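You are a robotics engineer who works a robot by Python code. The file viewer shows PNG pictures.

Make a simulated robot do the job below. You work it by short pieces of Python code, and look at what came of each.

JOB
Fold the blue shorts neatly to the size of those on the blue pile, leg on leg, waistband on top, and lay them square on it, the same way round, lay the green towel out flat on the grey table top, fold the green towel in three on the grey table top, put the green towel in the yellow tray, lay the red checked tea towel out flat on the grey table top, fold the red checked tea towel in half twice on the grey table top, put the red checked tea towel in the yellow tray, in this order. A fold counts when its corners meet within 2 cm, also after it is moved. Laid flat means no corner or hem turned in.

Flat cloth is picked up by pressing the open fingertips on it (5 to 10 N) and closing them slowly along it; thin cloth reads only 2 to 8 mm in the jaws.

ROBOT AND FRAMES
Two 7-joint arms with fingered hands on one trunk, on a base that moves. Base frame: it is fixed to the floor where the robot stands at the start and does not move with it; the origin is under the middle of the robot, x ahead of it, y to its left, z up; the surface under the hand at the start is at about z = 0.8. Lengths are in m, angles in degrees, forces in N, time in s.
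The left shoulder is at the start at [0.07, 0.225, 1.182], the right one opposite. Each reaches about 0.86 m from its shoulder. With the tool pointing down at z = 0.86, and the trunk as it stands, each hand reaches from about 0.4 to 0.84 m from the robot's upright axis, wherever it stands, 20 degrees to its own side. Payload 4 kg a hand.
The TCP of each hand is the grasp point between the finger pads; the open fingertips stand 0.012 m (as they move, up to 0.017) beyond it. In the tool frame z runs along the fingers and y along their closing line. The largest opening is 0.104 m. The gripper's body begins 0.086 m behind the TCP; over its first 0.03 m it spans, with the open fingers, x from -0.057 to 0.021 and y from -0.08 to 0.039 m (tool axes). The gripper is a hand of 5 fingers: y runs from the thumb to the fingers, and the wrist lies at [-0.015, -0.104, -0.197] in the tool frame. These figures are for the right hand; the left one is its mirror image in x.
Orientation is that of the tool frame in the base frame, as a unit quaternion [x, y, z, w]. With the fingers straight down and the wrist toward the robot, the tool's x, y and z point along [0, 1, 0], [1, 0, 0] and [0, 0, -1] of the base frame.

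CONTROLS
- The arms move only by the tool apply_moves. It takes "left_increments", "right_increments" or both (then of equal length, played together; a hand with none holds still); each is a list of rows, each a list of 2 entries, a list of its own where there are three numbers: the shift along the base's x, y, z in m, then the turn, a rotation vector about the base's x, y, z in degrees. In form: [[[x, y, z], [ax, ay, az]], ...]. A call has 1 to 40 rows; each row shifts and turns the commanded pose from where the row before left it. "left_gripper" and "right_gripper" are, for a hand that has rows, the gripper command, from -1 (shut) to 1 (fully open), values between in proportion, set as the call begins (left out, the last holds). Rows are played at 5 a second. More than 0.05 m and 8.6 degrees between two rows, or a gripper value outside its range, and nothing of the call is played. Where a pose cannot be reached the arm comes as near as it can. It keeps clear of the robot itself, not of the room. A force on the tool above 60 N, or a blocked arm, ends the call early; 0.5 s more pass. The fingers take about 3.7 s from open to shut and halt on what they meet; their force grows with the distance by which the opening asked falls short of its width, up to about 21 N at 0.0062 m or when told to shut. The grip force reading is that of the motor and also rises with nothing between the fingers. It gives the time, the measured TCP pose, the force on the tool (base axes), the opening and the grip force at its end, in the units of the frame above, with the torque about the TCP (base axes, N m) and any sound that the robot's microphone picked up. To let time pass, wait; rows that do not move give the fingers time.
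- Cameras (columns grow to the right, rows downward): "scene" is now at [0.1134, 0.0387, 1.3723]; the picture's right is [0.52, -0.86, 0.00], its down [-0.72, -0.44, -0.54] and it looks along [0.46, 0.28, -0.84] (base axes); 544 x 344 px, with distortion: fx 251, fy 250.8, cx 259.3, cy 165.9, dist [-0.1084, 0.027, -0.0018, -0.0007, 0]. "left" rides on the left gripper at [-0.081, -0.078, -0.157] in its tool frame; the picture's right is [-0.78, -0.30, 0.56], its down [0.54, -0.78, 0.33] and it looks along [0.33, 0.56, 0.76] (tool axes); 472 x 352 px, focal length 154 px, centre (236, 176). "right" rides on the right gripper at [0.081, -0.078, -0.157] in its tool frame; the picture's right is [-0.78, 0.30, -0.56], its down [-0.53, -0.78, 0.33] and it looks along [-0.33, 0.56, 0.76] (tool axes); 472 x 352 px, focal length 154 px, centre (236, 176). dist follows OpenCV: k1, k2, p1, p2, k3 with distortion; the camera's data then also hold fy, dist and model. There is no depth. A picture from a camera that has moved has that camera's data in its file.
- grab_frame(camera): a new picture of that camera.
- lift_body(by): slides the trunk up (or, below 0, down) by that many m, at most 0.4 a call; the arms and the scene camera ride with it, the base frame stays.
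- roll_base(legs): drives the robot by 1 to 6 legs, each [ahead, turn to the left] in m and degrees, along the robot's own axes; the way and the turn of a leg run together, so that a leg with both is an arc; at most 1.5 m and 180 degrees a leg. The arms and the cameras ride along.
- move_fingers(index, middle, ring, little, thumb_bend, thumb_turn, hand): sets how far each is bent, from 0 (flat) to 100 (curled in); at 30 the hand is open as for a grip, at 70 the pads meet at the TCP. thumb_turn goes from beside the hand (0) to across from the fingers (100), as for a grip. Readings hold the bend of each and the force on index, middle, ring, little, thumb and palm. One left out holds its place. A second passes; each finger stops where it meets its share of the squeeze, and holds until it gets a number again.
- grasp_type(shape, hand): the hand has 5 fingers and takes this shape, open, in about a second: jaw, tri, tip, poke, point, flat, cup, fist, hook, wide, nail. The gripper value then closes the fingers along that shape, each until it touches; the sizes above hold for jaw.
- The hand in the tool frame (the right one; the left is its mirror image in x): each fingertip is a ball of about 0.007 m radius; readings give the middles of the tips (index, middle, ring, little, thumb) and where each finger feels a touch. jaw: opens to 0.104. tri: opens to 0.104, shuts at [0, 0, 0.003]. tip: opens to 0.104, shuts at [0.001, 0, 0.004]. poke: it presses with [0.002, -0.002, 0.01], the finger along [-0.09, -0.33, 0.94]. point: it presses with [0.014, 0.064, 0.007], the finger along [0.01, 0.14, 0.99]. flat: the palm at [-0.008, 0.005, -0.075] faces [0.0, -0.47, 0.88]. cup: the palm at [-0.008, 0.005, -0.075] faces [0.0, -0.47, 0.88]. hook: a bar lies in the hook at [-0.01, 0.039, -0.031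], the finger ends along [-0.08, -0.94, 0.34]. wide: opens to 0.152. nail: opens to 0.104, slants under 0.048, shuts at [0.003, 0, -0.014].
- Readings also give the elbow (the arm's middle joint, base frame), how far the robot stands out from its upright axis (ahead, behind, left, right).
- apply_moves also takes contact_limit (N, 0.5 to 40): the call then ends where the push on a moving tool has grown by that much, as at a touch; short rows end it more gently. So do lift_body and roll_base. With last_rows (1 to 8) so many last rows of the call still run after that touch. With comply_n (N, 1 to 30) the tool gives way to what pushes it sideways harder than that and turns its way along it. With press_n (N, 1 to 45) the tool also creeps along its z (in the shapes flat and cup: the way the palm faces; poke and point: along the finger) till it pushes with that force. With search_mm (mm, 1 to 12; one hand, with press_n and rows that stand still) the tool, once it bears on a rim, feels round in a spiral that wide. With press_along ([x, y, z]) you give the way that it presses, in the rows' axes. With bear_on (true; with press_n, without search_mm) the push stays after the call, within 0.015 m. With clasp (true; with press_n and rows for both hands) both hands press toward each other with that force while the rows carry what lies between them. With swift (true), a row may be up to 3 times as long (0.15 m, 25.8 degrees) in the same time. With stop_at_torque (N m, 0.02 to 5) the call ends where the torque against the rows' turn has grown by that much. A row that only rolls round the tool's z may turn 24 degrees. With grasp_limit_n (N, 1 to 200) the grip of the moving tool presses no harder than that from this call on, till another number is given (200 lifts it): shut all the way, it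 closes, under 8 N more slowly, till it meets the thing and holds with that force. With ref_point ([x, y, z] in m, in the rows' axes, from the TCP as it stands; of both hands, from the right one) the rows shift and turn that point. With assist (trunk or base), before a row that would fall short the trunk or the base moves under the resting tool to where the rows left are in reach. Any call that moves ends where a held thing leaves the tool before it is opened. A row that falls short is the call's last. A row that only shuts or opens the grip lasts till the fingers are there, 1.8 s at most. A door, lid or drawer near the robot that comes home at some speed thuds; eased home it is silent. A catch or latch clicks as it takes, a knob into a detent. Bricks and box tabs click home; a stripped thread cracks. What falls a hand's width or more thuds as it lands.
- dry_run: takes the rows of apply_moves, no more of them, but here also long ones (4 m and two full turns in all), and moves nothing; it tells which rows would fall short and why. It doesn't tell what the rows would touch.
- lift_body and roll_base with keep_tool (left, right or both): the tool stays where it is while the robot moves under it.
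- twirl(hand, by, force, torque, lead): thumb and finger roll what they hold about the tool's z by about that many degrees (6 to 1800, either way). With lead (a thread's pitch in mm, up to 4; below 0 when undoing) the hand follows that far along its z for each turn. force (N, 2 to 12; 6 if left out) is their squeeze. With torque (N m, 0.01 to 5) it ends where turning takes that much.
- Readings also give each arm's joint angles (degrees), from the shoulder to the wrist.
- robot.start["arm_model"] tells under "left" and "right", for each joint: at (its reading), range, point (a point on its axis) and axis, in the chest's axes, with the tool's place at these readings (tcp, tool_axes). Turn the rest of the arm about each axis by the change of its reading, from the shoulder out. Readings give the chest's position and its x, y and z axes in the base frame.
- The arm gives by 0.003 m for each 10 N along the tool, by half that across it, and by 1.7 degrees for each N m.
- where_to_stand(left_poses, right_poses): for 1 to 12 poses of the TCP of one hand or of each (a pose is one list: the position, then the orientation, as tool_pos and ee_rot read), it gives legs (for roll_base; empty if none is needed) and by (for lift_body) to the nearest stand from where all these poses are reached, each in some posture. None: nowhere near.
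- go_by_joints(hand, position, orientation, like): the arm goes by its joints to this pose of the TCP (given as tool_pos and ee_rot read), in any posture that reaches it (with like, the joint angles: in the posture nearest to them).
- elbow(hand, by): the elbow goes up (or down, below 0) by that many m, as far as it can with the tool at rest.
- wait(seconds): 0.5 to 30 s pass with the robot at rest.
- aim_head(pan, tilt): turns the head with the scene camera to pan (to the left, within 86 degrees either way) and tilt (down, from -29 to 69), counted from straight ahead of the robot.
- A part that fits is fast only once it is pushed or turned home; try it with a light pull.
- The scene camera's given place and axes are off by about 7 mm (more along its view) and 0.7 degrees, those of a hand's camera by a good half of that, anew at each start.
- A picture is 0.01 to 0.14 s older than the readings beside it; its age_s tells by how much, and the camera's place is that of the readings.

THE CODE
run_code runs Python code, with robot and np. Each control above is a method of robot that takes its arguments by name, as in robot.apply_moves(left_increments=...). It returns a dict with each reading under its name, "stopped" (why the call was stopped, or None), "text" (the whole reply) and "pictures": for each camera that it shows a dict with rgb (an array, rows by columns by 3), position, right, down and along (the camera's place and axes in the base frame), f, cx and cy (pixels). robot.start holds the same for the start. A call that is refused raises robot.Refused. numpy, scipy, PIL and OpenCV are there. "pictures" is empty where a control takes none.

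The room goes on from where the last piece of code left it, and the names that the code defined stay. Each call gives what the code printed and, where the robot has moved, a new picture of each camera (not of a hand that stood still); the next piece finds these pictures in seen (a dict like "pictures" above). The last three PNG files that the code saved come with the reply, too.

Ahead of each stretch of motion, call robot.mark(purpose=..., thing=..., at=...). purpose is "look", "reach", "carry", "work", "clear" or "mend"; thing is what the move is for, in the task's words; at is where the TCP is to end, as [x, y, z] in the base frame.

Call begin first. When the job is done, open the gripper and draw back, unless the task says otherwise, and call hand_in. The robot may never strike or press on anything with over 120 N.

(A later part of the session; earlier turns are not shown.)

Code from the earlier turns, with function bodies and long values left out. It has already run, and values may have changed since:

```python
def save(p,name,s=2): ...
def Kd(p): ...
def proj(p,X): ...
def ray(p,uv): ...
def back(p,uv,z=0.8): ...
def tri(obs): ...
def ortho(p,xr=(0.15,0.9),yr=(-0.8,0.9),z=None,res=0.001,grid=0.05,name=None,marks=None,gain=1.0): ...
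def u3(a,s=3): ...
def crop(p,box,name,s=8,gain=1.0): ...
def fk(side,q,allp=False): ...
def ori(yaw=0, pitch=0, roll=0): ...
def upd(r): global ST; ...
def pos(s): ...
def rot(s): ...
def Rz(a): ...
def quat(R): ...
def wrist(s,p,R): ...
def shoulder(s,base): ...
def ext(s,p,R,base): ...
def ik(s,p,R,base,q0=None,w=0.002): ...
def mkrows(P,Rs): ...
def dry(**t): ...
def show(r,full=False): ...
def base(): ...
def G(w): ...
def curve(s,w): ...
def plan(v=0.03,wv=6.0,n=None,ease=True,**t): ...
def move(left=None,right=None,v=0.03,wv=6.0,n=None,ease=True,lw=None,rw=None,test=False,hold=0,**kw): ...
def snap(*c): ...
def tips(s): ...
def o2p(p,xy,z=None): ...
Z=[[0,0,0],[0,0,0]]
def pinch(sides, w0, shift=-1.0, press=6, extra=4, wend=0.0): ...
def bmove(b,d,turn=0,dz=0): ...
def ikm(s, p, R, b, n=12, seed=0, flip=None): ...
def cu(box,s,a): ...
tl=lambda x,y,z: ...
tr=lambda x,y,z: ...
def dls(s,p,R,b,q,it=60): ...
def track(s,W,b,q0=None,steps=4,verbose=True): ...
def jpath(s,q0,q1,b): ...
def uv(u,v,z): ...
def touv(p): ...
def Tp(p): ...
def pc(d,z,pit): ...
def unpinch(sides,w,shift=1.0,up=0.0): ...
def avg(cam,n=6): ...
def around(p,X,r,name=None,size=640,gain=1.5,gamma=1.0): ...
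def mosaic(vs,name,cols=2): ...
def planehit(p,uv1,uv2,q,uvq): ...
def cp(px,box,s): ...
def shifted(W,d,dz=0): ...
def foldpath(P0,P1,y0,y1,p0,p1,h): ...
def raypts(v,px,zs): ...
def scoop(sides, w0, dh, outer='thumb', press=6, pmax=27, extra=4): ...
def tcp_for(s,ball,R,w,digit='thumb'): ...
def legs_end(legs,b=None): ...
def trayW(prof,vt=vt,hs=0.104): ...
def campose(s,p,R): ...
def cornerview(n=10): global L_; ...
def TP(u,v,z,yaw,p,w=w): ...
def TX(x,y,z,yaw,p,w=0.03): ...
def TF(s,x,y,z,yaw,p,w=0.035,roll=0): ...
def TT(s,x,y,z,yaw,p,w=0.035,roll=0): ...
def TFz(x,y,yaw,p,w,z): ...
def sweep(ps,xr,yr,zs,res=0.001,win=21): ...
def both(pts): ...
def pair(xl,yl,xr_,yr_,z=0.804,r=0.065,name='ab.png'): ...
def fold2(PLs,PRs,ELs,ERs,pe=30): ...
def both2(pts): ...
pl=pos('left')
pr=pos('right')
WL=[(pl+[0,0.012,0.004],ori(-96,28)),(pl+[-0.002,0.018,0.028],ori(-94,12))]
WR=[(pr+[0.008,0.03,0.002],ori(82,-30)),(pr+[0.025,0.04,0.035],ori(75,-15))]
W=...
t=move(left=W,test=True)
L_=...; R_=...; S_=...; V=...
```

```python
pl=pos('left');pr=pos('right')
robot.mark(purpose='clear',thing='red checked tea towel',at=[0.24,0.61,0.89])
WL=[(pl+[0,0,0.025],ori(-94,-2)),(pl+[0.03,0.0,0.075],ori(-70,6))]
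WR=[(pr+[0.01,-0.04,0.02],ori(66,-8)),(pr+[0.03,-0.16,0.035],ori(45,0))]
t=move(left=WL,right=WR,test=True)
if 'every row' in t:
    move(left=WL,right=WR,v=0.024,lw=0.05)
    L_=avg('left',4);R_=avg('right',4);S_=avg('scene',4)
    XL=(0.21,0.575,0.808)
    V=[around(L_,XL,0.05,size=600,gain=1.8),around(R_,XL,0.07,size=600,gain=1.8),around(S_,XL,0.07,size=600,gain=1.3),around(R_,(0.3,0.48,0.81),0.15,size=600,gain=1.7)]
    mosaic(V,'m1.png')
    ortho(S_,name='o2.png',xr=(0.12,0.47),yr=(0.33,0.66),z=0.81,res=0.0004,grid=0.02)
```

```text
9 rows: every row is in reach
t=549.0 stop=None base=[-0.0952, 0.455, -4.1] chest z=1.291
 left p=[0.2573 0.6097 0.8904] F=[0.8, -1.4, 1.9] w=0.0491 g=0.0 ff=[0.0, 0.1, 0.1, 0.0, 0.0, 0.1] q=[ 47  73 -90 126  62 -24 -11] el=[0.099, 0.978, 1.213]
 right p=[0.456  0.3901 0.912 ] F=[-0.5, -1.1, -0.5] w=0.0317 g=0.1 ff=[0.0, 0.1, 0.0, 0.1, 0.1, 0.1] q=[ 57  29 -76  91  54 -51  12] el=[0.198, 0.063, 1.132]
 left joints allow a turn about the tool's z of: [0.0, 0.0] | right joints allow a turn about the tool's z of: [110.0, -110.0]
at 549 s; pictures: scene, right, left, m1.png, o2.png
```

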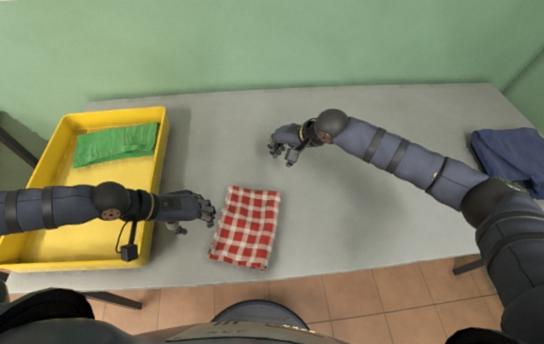

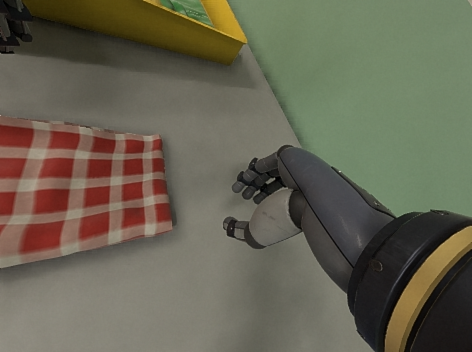

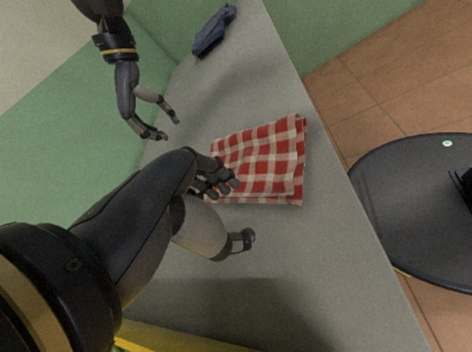

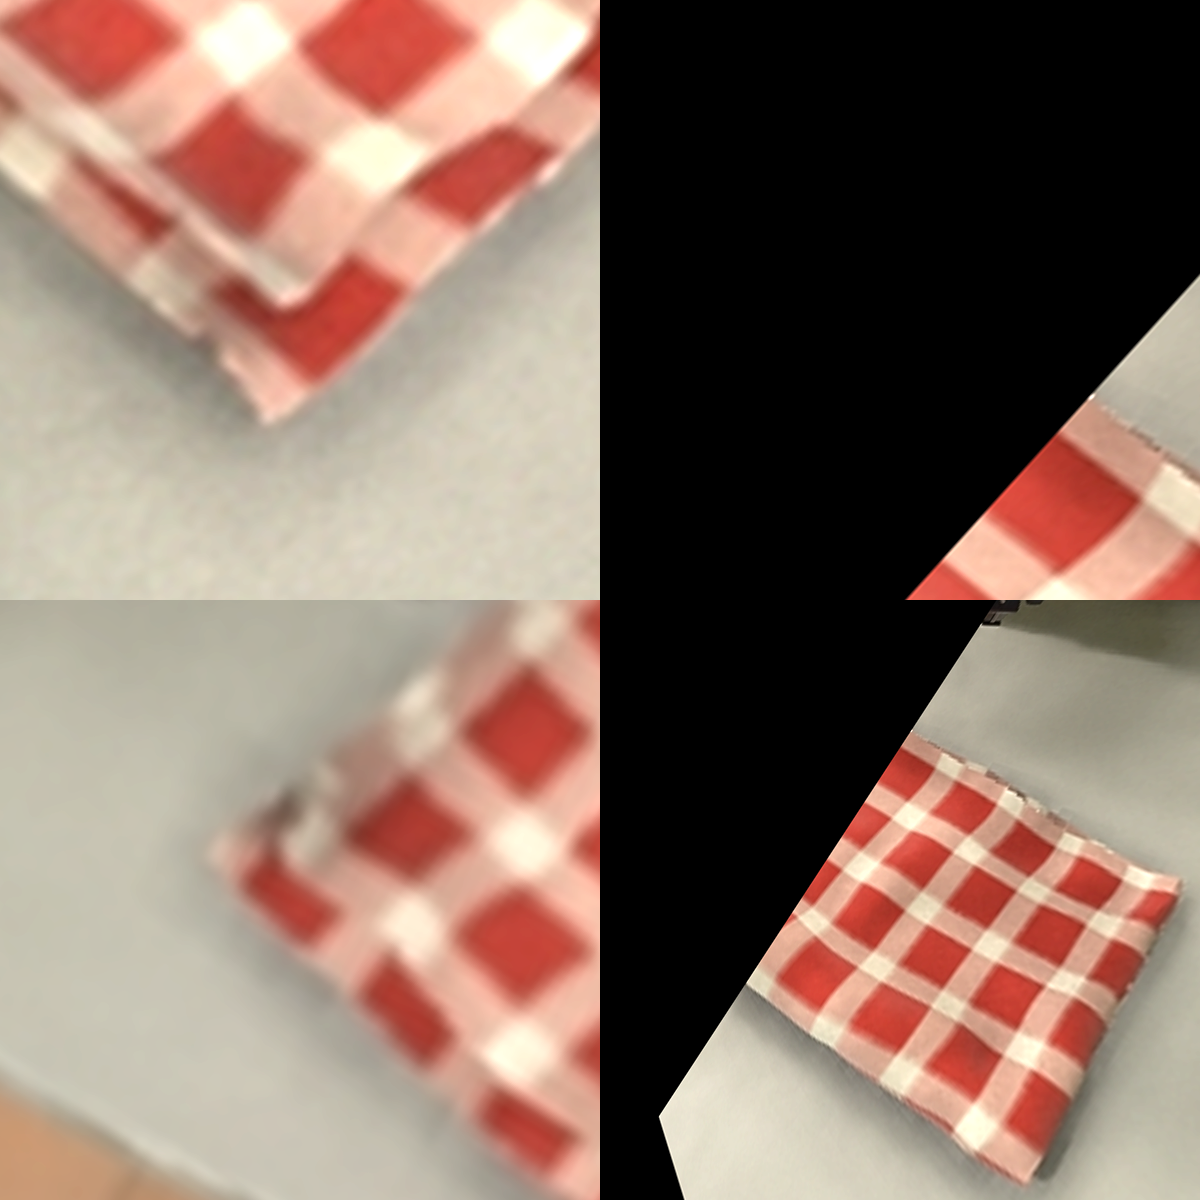

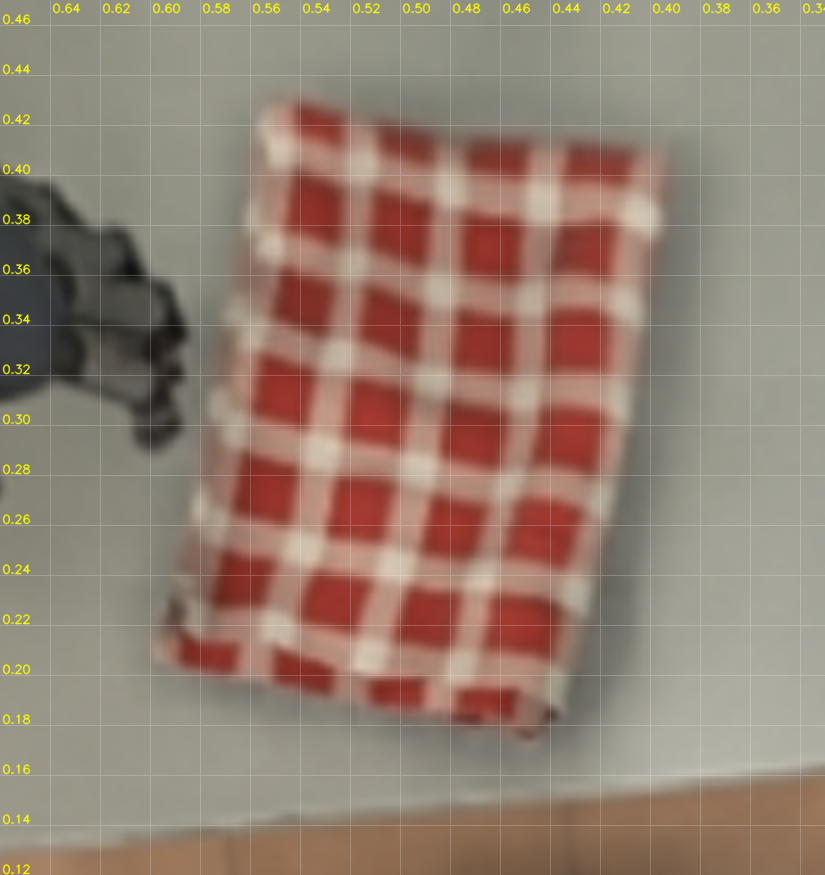

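```python
robot.mark(purpose='reach',thing='red checked tea towel',at=[0.16,0.61,0.85])
show(robot.roll_base(legs=[[-0.17,0]]))
WL=[((0.12,0.62,0.875),ori(-38,22)),((0.16,0.612,0.852),ori(-10,42))]
WR=[((0.285,0.375,0.905),ori(30,6)),((0.28,0.35,0.895),ori(15,10))]
t=move(left=WL,right=WR,test=True)
if 'every row' in t:
    move(left=WL,right=WR,v=0.024,wv=7)
    L_=avg('left',6);R_=avg('right',4);S_=avg('scene',4)
    XL=(0.205,0.57,0.81)
    V=[around(L_,XL,0.045,size=600,gain=1.9),around(R_,XL,0.06,size=600,gain=1.8),around(L_,(0.2,0.5,0.81),0.1,size=600,gain=1.8),around(S_,(0.25,0.52,0.81),0.12,size=600,gain=1.3)]
    mosaic(V,'m1.png')
```

```text
t=551.1 stop=None base=[-0.2625, 0.469, -4.2] chest z=1.291
 left p=[0.0888 0.6228 0.8899] F=[-0.3, 1.0, -1.0] w=0.0491 g=0.1 ff=[0.1, 0.0, 0.0, 0.0, 0.0, 0.0] q=[ 47  73 -90 126  62 -24 -11] el=[-0.071, 0.991, 1.213]
 right p=[0.2885 0.4033 0.9112] F=[0.4, 0.8, -1.2] w=0.0317 g=0.1 ff=[0.0, 0.0, 0.0, 0.1, 0.1, 0.0] q=[ 57  29 -76  91  54 -51  12] el=[0.031, 0.076, 1.132]
14 rows: every row is in reach
t=554.3 stop=None base=[-0.2624, 0.469, -4.2] chest z=1.291
 left p=[0.1591 0.6126 0.8526] F=[0.3, 1.1, 0.1] w=0.0491 g=0.1 ff=[0.1, 0.1, 0.0, 0.0, 0.0, 0.0] q=[-34   4  -6 113 -70  -2  71] el=[-0.34, 0.722, 1.005]
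 right p=[0.2786 0.3505 0.8955] F=[-0.4, -0.3, -0.7] w=0.0317 g=0.1 ff=[0.0, 0.0, 0.0, 0.0, 0.1, 0.0] q=[ 40  35 -66 104  15 -57  51] el=[-0.037, 0.052, 1.079]
 left joints allow a turn about the tool's z of: [120.0, -10.0] | right joints allow a turn about the tool's z of: [100.0, -210.0]
at 554 s; pictures: scene, right, left, m1.png
```

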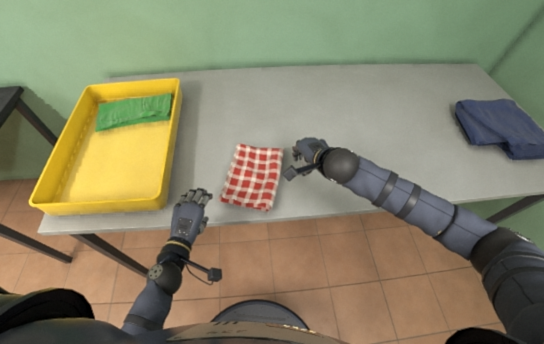

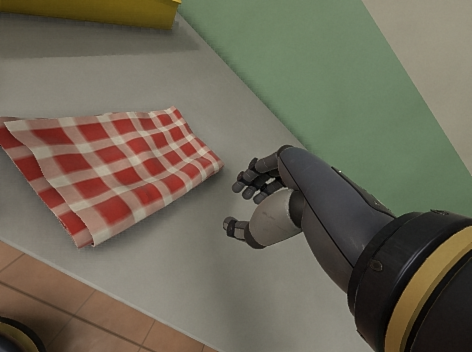

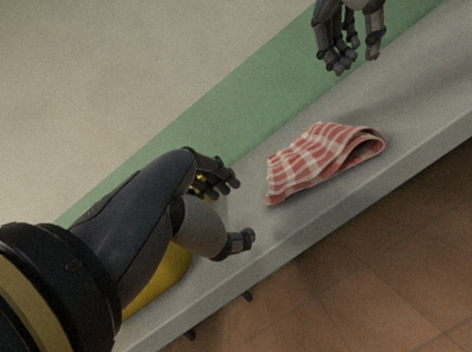

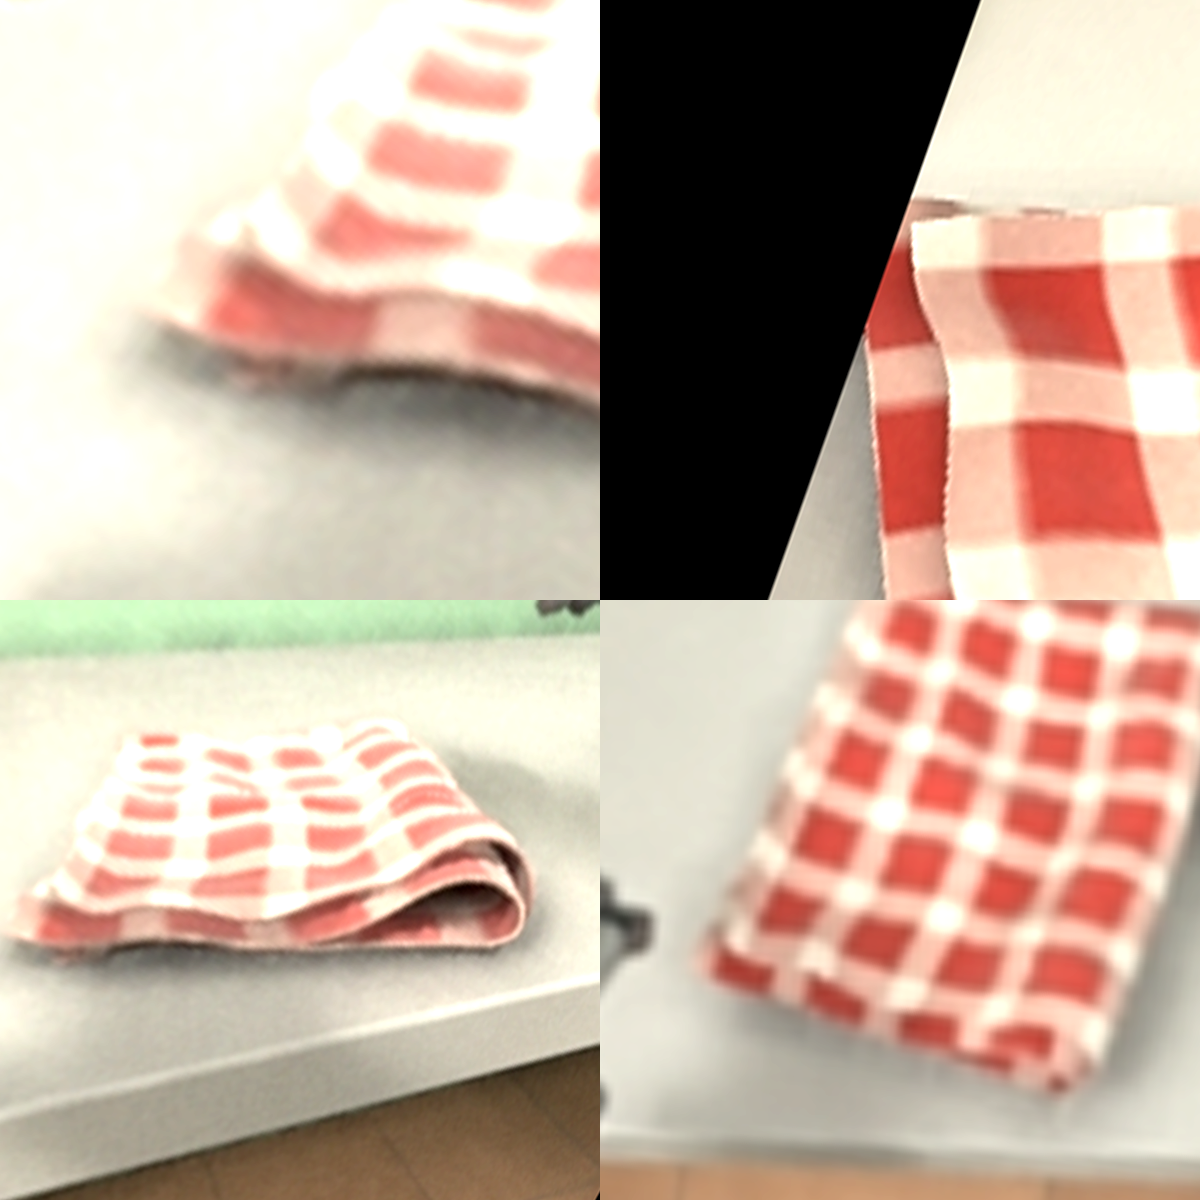

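```python
L_=avg('left',12)
XL=(0.203,0.58,0.808)
V=[around(L_,XL,0.03,size=600,gain=1.25),around(R_,XL,0.04,size=600,gain=1.4),around(S_,XL,0.04,size=600,gain=1.1),around(L_,(0.2,0.5,0.81),0.1,size=600,gain=1.25)]
mosaic(V,'m1.png')
print(L_['position'],R_['position'])
ortho(L_,name='o.png',xr=(0.16,0.28),yr=(0.52,0.62),z=0.803,res=0.00015,grid=0.01,gain=1.3)
```

```text
[-0.0157  0.5603  0.9168] [0.1566 0.402  1.0364]
at 554 s; pictures: m1.png, o.png
```

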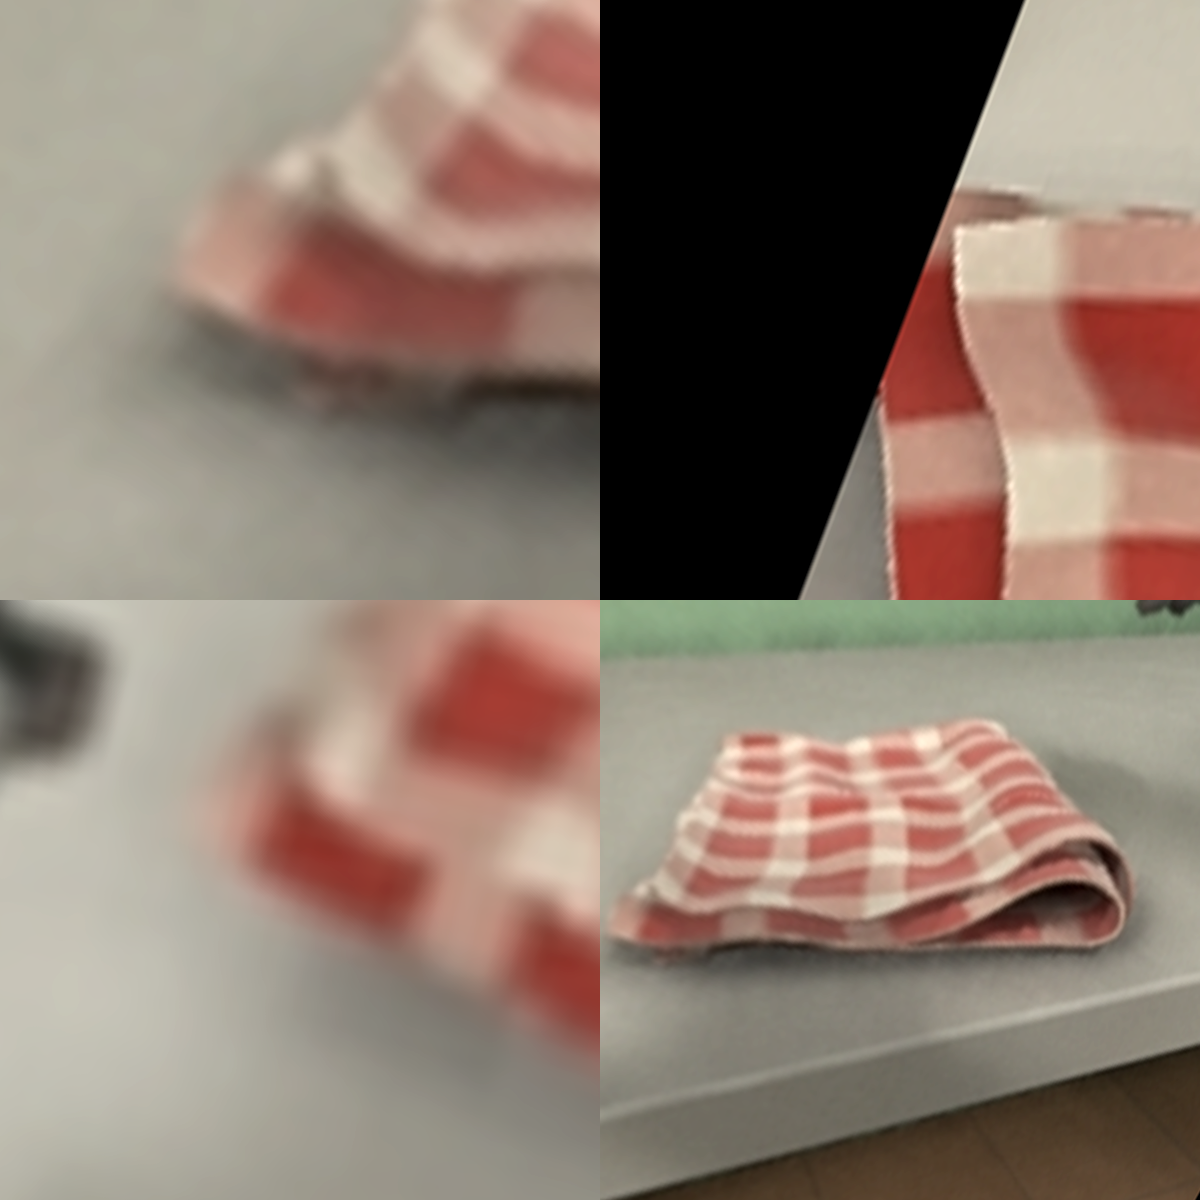

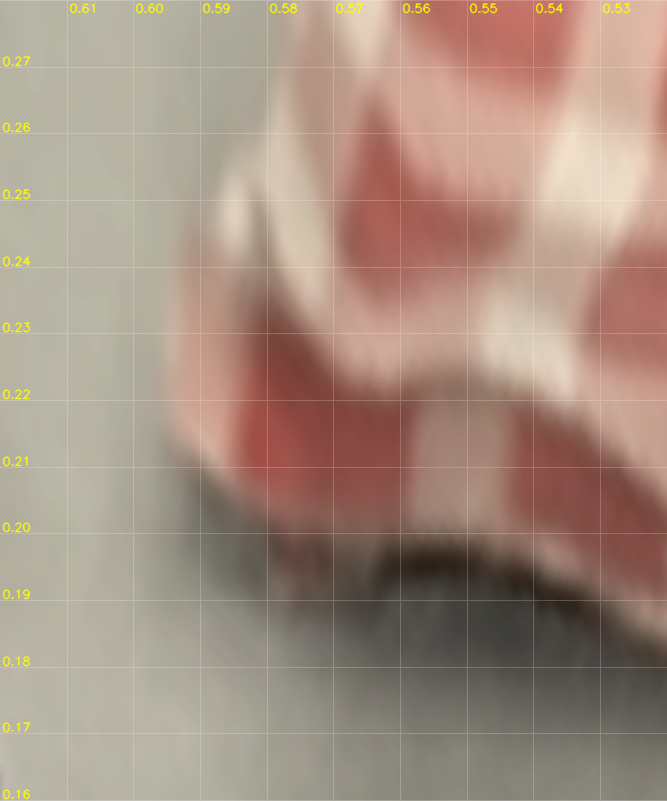

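```python
d_=tri([(V[0],(322,152)),(V[1],(357,228))]); print('d',d_)
print('d scene',tri([(V[0],(322,152)),(V[2],(305,170))]))
c_=tri([(V[0],(172,288)),(V[2],(203,222))]); print('c',c_)
for z in (0.799,0.801,0.803): print('a',z,back(V[0],[(300,405)],z))
# calibration check on white crossings seen by L and R
print(tri([(V[0],(440,62)),(V[1],(570,255))]))
ortho(R_,name='o.png',xr=(0.16,0.46),yr=(0.36,0.62),z=0.812,res=0.0003,grid=0.02,gain=1.4)
```

```text
d (array([0.2103, 0.5787, 0.8213]), [np.float64(0.0004246631508277632), np.float64(0.00042466315082791915)])
d scene (array([0.216 , 0.5812, 0.819 ]), [np.float64(0.0024030295778873635), np.float64(0.002403029577887511)])
c (array([0.2118, 0.5954, 0.8045]), [np.float64(0.0012702083493440243), np.float64(0.0012702083493444257)])
a 0.799 [[0.1975 0.5795 0.799 ]]
a 0.801 [[0.1939 0.5791 0.801 ]]
a 0.803 [[0.1902 0.5788 0.803 ]]
(array([0.2355, 0.5676, 0.8216]), [np.float64(0.0001284707084743968), np.float64(0.00012847070847452204)])
at 554 s; pictures: o.png
```

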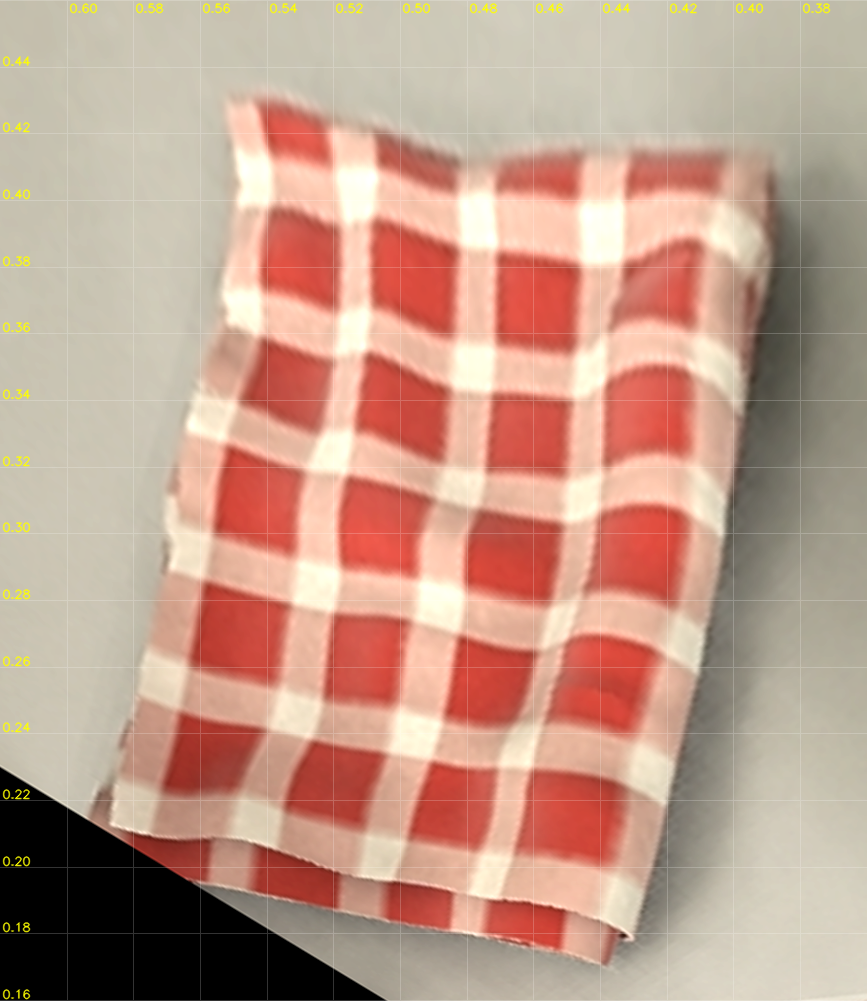

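```python
w=0.049
W=[TT('left',0.19,0.585,0.852,-12,34,w=w),TT('left',0.216,0.571,0.838,-12,27,w=w),TT('left',0.2135,0.576,0.824,-12,26,w=w),TT('left',0.210,0.583,0.8125,-12,26,w=w)]
robot.mark(purpose='work',thing='red checked tea towel',at=np.round(W[-1][0],3).tolist())
t=move(left=W,test=True)
if 'every row' in t:
    move(left=W,v=0.012,wv=4)
    print(np.round(tips('left'),4))
    show(robot.apply_moves(left_increments=[Z]*4,press_n=5,press_along=[0,0,-1]))
    print(np.round(tips('left'),4))
    L_=avg('left',4);R_=avg('right',4);S_=avg('scene',2)
    V=[around(L_,XL,0.045,size=600,gain=1.4),around(R_,XL,0.05,size=600,gain=1.5)]
    mosaic(V,'m1.png')
```

```text
7 rows: every row is in reach
t=557.6 stop=None base=[-0.2624, 0.469, -4.2] chest z=1.291
 left p=[0.2372 0.577  0.8286] F=[1.7, 0.2, -0.1] w=0.0491 g=0.1 ff=[0.0, 0.1, 0.0, 0.0, 0.1, 0.1] q=[ -4  28 -34 107 -27 -37  55] el=[-0.17, 0.831, 0.994]
 right p=[0.2788 0.3499 0.8959] F=[0.1, 0.2, -1.0] w=0.0317 g=0.1 ff=[0.0, 0.0, 0.1, 0.0, 0.0, 0.0] q=[ 40  35 -66 104  15 -57  51] el=[-0.037, 0.052, 1.08]
 left joints allow a turn about the tool's z of: [100.0, -50.0]
[[0.2657 0.5645 0.8393]
 [0.2688 0.5811 0.8386]
 [0.272  0.5981 0.8419]
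 [0.2721 0.6134 0.8547]
 [0.2097 0.5831 0.812 ]]
t=558.9 stop=None base=[-0.2624, 0.469, -4.2] chest z=1.291
 left p=[0.237  0.5763 0.8276] F=[1.1, 0.4, 4.1] w=0.0494 g=0.0 ff=[0.1, 0.0, 0.0, 0.1, 0.0, 0.0] q=[ -4  28 -34 107 -27 -37  55] el=[-0.17, 0.83, 0.993]
 right p=[0.2783 0.3501 0.8956] F=[0.2, 0.1, -1.1] w=0.0317 g=0.1 ff=[0.1, 0.1, 0.1, 0.0, 0.0, 0.0] q=[ 40  35 -66 104  15 -57  51] el=[-0.037, 0.052, 1.08]
 left joints allow a turn about the tool's z of: [100.0, -50.0]
[[0.2655 0.5638 0.8382]
 [0.2686 0.5804 0.8376]
 [0.2718 0.5973 0.8409]
 [0.2719 0.6127 0.8537]
 [0.2095 0.5824 0.8111]]
at 559 s; pictures: scene, left, m1.png
```

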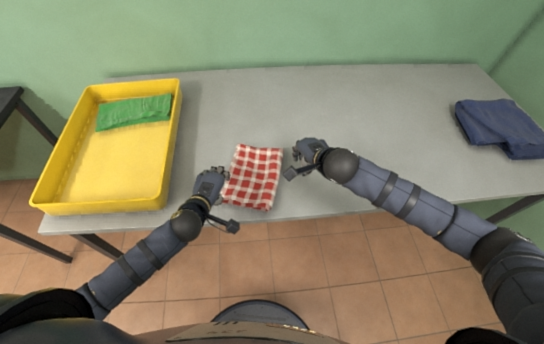

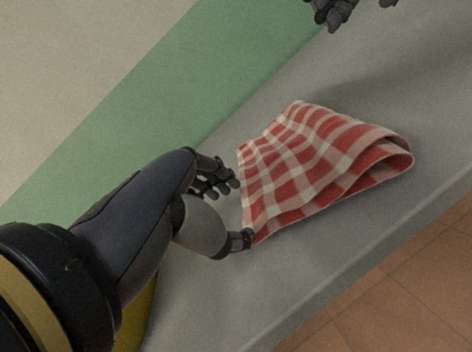

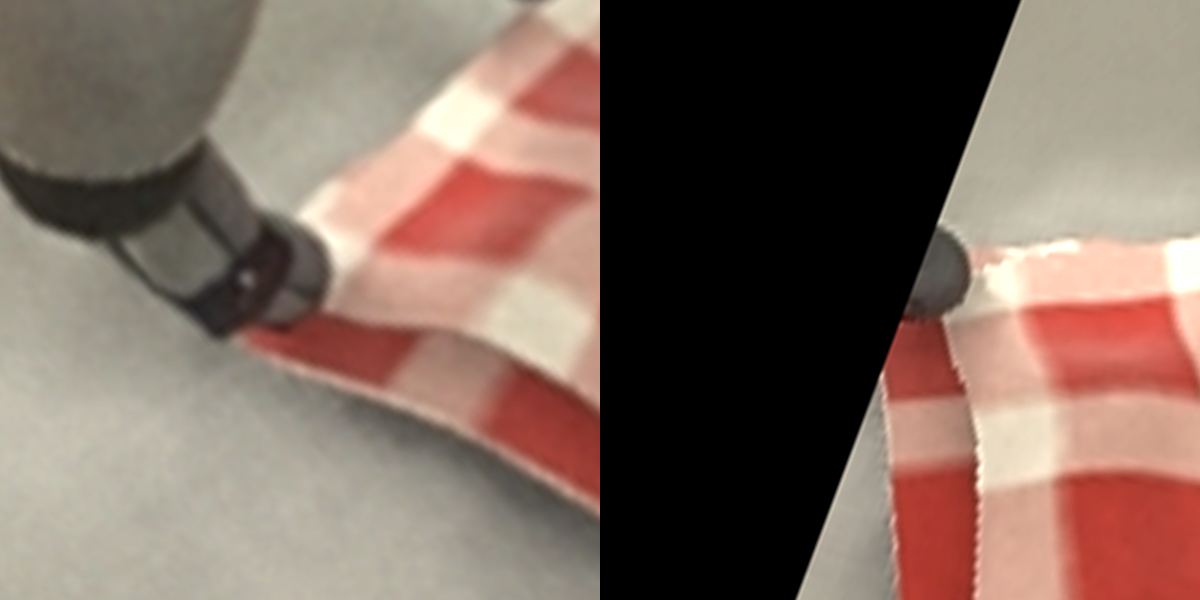

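```python
pl=pos('left')
W=[(pl+[-0.002,0.002,0.02],ori(-12,27)),((0.185,0.63,0.865),ori(-16,34))]
robot.mark(purpose='clear',thing='red checked tea towel',at=[0.185,0.63,0.865])
move(left=W,v=0.014,wv=4)
L_=avg('left',10);R_=avg('right',6);S_=avg('scene',6)
V=[around(L_,XL,0.03,size=600,gain=1.3),around(R_,XL,0.04,size=600,gain=1.4),around(S_,XL,0.04,size=600,gain=1.1),around(L_,(0.2,0.5,0.81),0.1,size=600,gain=1.3)]
mosaic(V,'m1.png'); print(L_['position'])
```

```text
t=561.1 stop=None base=[-0.2624, 0.469, -4.2] chest z=1.291
 left p=[0.1846 0.6303 0.8626] F=[1.9, 2.7, 0.6] w=0.0507 g=0.0 ff=[0.1, 0.0, 0.0, 0.0, 0.1, 0.1] q=[-22  34 -22 117 -37 -23  62] el=[-0.251, 0.872, 1.027]
 right p=[0.2785 0.3501 0.8956] F=[0.2, 0.1, -1.1] w=0.0317 g=0.0 ff=[0.0, 0.0, 0.0, 0.0, 0.0, 0.0] q=[ 40  35 -66 104  15 -57  51] el=[-0.037, 0.052, 1.08]
 left joints allow a turn about the tool's z of: [110.0, -60.0]
[0.0154 0.594  0.9492]
at 561 s; pictures: scene, left, m1.png
```

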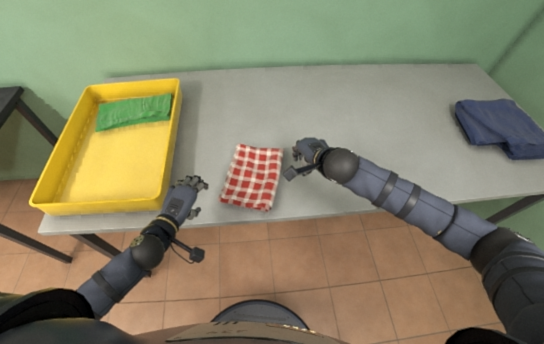

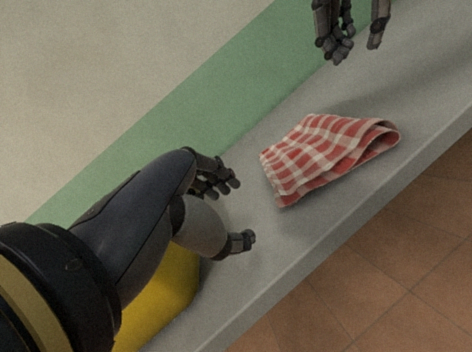

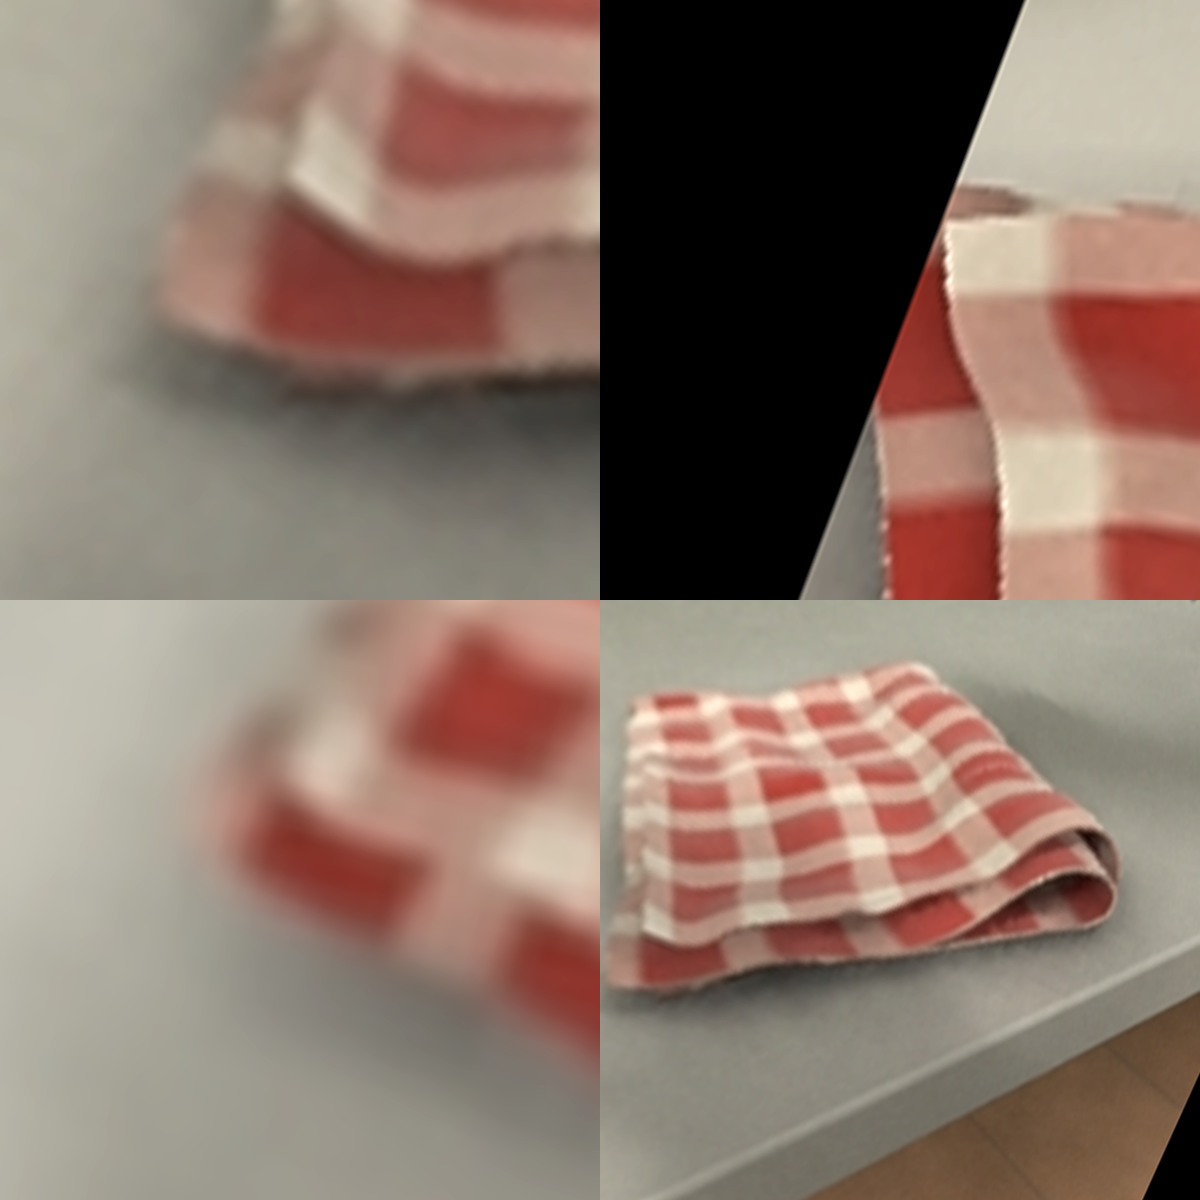

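```python
d_=tri([(V[0],(288,185)),(V[1],(344,226))]); print('d',d_)
for z in (0.806,0.809): print('c',z,back(V[0],[(158,320)],z),back(V[2],[(192,225)],z))
for z in (0.800,0.802): print('a',z,back(V[0],[(285,398)],z))
b=base()
Wr=[TF('right',0.256,0.532,0.85,-8,-4,w=0.07),TF('right',0.256,0.532,0.812,-8,-4,w=0.07),TF('right',0.172,0.535,0.812,5,-4,w=0.07),
    ((0.10,0.54,0.86),ori(8,25)),((0.07,0.54,0.82),ori(10,60)),((0.125,0.545,0.806),ori(10,65)),((0.2,0.55,0.95),ori(25,30)),((0.25,0.56,1.06),ori(40,15))]
q=track('right',Wr,b,steps=6)
bb=bmove(b,0.2,32); print(np.round(bb,3))
track('right',[(uv(0.38,0.80,1.06),ori(85,15)),(uv(0.38,1.0,1.0),ori(96,15)),(uv(0.38,0.885,0.84),ori(96,28)),(uv(0.38,0.85,0.86),ori(96,24))],bb,q0=q,steps=8)
```

```text
d (array([0.2091, 0.5813, 0.8186]), [np.float64(0.0008554541740041601), np.float64(0.0008554541740041023)])
c 0.806 [[0.2033 0.5942 0.806 ]] [[0.2102 0.5977 0.806 ]]
c 0.809 [[0.1994 0.5942 0.809 ]] [[0.2086 0.5971 0.809 ]]
a 0.8 [[0.1973 0.5819 0.8   ]]
a 0.802 [[0.1949 0.582  0.802 ]]
   right [0.21 0.54 0.86] [ 37  -2 -70  84   2 -89  73] err 0.000/0.000 ext 0.50 elbow [-0.01  0.26  1.03]
   right [0.21 0.54 0.82] [ 36  -2 -73  78   1 -84  76] err 0.000/0.000 ext 0.52 elbow [-0.01  0.26  1.03]
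   right [0.13 0.53 0.82] [ 31   6 -80  96   0 -85  72] err 0.000/0.000 ext 0.46 elbow [-0.04  0.21  1.01]
   right [0.1  0.54 0.86] [ 24  10 -93 106 -38 -85  83] err 0.000/0.000 ext 0.42 elbow [-0.08  0.19  0.99]
   right [0.07 0.54 0.82] [  13    8 -102   76  -87  -86  114] err 0.000/0.000 ext 0.53 elbow [-0.14  0.21  0.97]
   right [0.12 0.55 0.81] [ 14   3 -95  62 -93 -82 124] err 0.000/0.000 ext 0.57 elbow [-0.13  0.24  0.97]
   right [0.2  0.55 0.95] [ 33  15 -77 111 -20 -63  62] err 0.000/0.000 ext 0.40 elbow [-0.04  0.16  1.02]
   right [0.25 0.56 1.06] [ 58  13 -69 106  31 -68  39] err 0.000/0.000 ext 0.42 elbow [0.07 0.17 1.13]
[-0.069  0.509 27.8    1.291]
   right [0.3  0.83 1.06] [ 60  18 -70 110  43 -61  28] err 0.000/0.000 ext 0.40 elbow [0.38 0.4  1.14]
   right [0.28 1.03 1.  ] [ 68 -16 -80  51  67 -37  -5] err 0.000/0.000 ext 0.59 elbow [0.3  0.57 1.18]
   right [0.29 0.92 0.84] [ 51   6 -92  66  66  -5 -12] err 0.000/0.000 ext 0.56 elbow [0.33 0.45 1.08]
   right [0.29 0.88 0.86] [ 46  12 -81  78  54 -19  -7] err 0.000/0.000 ext 0.52 elbow [0.33 0.41 1.06]
at 561 s; pictures: none, as the robot has not moved
```

```python
WLo=[((0.15,0.68,0.915),ori(-18,28)),((0.10,0.76,0.96),ori(-20,20))]
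Wr1=[TF('right',0.285,0.45,0.885,2,2,w=0.07),TF('right',0.266,0.533,0.845,-10,-4,w=0.07)]
Wr2=[TF('right',0.266,0.533,0.813,-10,-4,w=0.07),TF('right',0.175,0.541,0.813,20,-4,w=0.07)]
Wr3=[TF('right',0.175,0.541,0.85,20,-2,w=0.07),((0.075,0.51,0.87),ori(22,35)),((0.07,0.505,0.815),ori(22,68)),((0.128,0.529,0.808),ori(22,70))]
move(left=WLo,right=Wr1,test=True)
move(right=Wr1+Wr2+Wr3,test=True)
q=track('right',Wr1+Wr2+Wr3,base(),steps=6)
print(wrist('right',*Wr3[-2]),wrist('right',*Wr3[-1]))
```

```text
10 rows: every row is in reach
30 rows: every row is in reach
   right [0.24 0.45 0.89] [ 39  15 -68  99   7 -82  63] err 0.000/0.000 ext 0.44 elbow [-0.01  0.16  1.04]
   right [0.22 0.54 0.85] [ 38  -4 -70  80   2 -88  75] err 0.000/0.000 ext 0.52 elbow [-0.    0.26  1.04]
   right [0.22 0.54 0.82] [ 37  -4 -73  76   2 -83  78] err 0.000/0.000 ext 0.53 elbow [-0.    0.26  1.03]
   right [0.13 0.53 0.82] [ 35  11 -82  99   8 -76  61] err 0.000/0.000 ext 0.45 elbow [-0.02  0.18  1.03]
   right [0.13 0.53 0.86] [ 37  12 -81 104   8 -80  61] err 0.000/0.000 ext 0.42 elbow [-0.01  0.18  1.03]
   right [0.08 0.51 0.87] [ 20  25 -95 114 -53 -68  85] err 0.000/0.000 ext 0.38 elbow [-0.11  0.11  1.  ]
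   right [0.07 0.5  0.82] [  13   17  -99   75 -103  -79  129] err 0.000/0.000 ext 0.53 elbow [-0.14  0.16  0.98]
   right [0.13 0.53 0.81] [  17    9  -96   63 -104  -76  135] err 0.000/0.000 ext 0.57 elbow [-0.12  0.2   0.98]
[-0.1299  0.4081  0.7924] [-0.071   0.4324  0.7776]
at 561 s; pictures: scene
```

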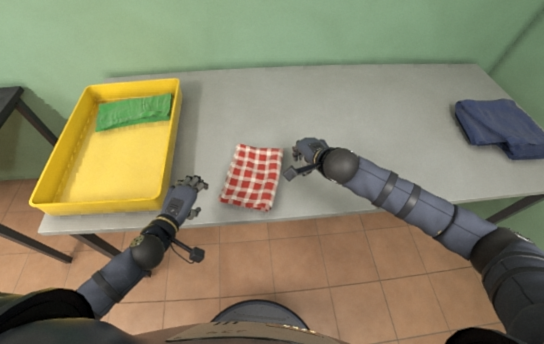

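```python
robot.mark(purpose='reach',thing='red checked tea towel',at=np.round(Wr2[0][0],3).tolist())
move(left=WLo,right=Wr1,v=0.024,rw=0.07)
move(right=[TF('right',0.266,0.533,0.814,-10,-4,w=0.07)],v=0.009)
show(robot.apply_moves(right_increments=[Z]*4,press_n=5))
print(np.round(tips('right'),4))
z=pos('right')[2]
P1,R1=TF('right',0.176,0.541,0.813,20,-4,w=0.07); P1[2]=z
Pm,Rm=TF('right',0.221,0.537,0.813,5,-4,w=0.07); Pm[2]=z
robot.mark(purpose='work',thing='red checked tea towel',at=np.round(P1,3).tolist())
move(right=[(Pm,Rm),(P1,R1)],v=0.011,wv=3.5,press_n=5)
print(np.round(tips('right'),4))
L_=avg('left',4);R_=avg('right',4);S_=avg('scene',3)
XQ=(0.125,0.54,0.80)
V=[around(L_,XQ,0.1,size=600,gain=1.5),around(R_,XQ,0.1,size=600,gain=1.6),around(S_,(0.2,0.55,0.81),0.16,size=600,gain=1.2)]
mosaic(V,'m1.png')
```

```text
t=563.8 stop=None base=[-0.2624, 0.469, -4.2] chest z=1.291
 left p=[0.1012 0.7599 0.9593] F=[-0.6, -0.2, 0.3] w=0.0507 g=0.1 ff=[0.0, 0.0, 0.0, 0.1, 0.0, 0.0] q=[-66  58  27 138  17 -21  37] el=[-0.304, 0.981, 1.207]
 right p=[0.2258 0.5426 0.8515] F=[-0.3, -0.1, -0.9] w=0.0684 g=0.1 ff=[0.0, 0.1, 0.0, 0.1, 0.0, 0.0] q=[ 40  -3 -73  80   4 -88  77] el=[0.007, 0.26, 1.042]
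 left joints allow a turn about the tool's z of: [0.0, -20.0] | right joints allow a turn about the tool's z of: [20.0, -140.0]
t=565.2 stop=None base=[-0.2625, 0.469, -4.2] chest z=1.291
 left p=[0.1007 0.7599 0.9596] F=[-0.6, -0.2, 0.5] w=0.0507 g=0.0 ff=[0.1, 0.1, 0.0, 0.0, 0.1, 0.1] q=[-66  58  27 138  17 -21  38] el=[-0.304, 0.981, 1.207]
 right p=[0.2247 0.542  0.8218] F=[0.5, 0.3, -0.1] w=0.0684 g=0.1 ff=[0.1, 0.1, 0.0, 0.1, 0.0, 0.0] q=[ 45  -2 -83  76  12 -83  86] el=[0.028, 0.253, 1.061]
 right joints allow a turn about the tool's z of: [30.0, -140.0]
t=566.3 stop=None base=[-0.2624, 0.469, -4.2] chest z=1.291
 left p=[0.1002 0.7597 0.9597] F=[-0.6, -0.3, 0.5] w=0.0507 g=0.0 ff=[0.0, 0.0, 0.1, 0.0, 0.0, 0.0] q=[-66  58  27 138  17 -21  38] el=[-0.304, 0.981, 1.207]
 right p=[0.2242 0.5428 0.8158] F=[-0.4, -0.9, 4.9] w=0.0684 g=0.1 ff=[0.0, 0.0, 0.0, 0.1, 0.1, 0.0] q=[ 45  -2 -84  75  11 -82  86] el=[0.025, 0.255, 1.059]
 right joints allow a turn about the tool's z of: [20.0, -130.0]
[[0.2664 0.5408 0.8089]
 [0.2633 0.5246 0.8098]
 [0.2605 0.5077 0.8131]
 [0.2592 0.494  0.8251]
 [0.182  0.55   0.816 ]]
t=568.8 stop=None base=[-0.2624, 0.469, -4.2] chest z=1.291
 left p=[0.1004 0.7598 0.9597] F=[-0.7, -0.1, 0.5] w=0.0507 g=0.1 ff=[0.0, 0.0, 0.0, 0.1, 0.1, 0.0] q=[-66  58  27 138  17 -21  38] el=[-0.304, 0.981, 1.207]
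 right p=[0.1364 0.5295 0.8169] F=[1.9, -0.5, 4.9] w=0.0689 g=0.1 ff=[0.1, 0.1, 0.0, 0.0, 0.0, 0.1] q=[ 44  11 -91  98  13 -73  70] el=[0.013, 0.178, 1.054]
 right joints allow a turn about the tool's z of: [60.0, -60.0]
[[0.174  0.5488 0.8097]
 [0.1791 0.5334 0.8103]
 [0.1853 0.5172 0.8136]
 [0.1921 0.5044 0.8252]
 [0.0963 0.5147 0.8174]]
at 569 s; pictures: scene, right, left, m1.png
```

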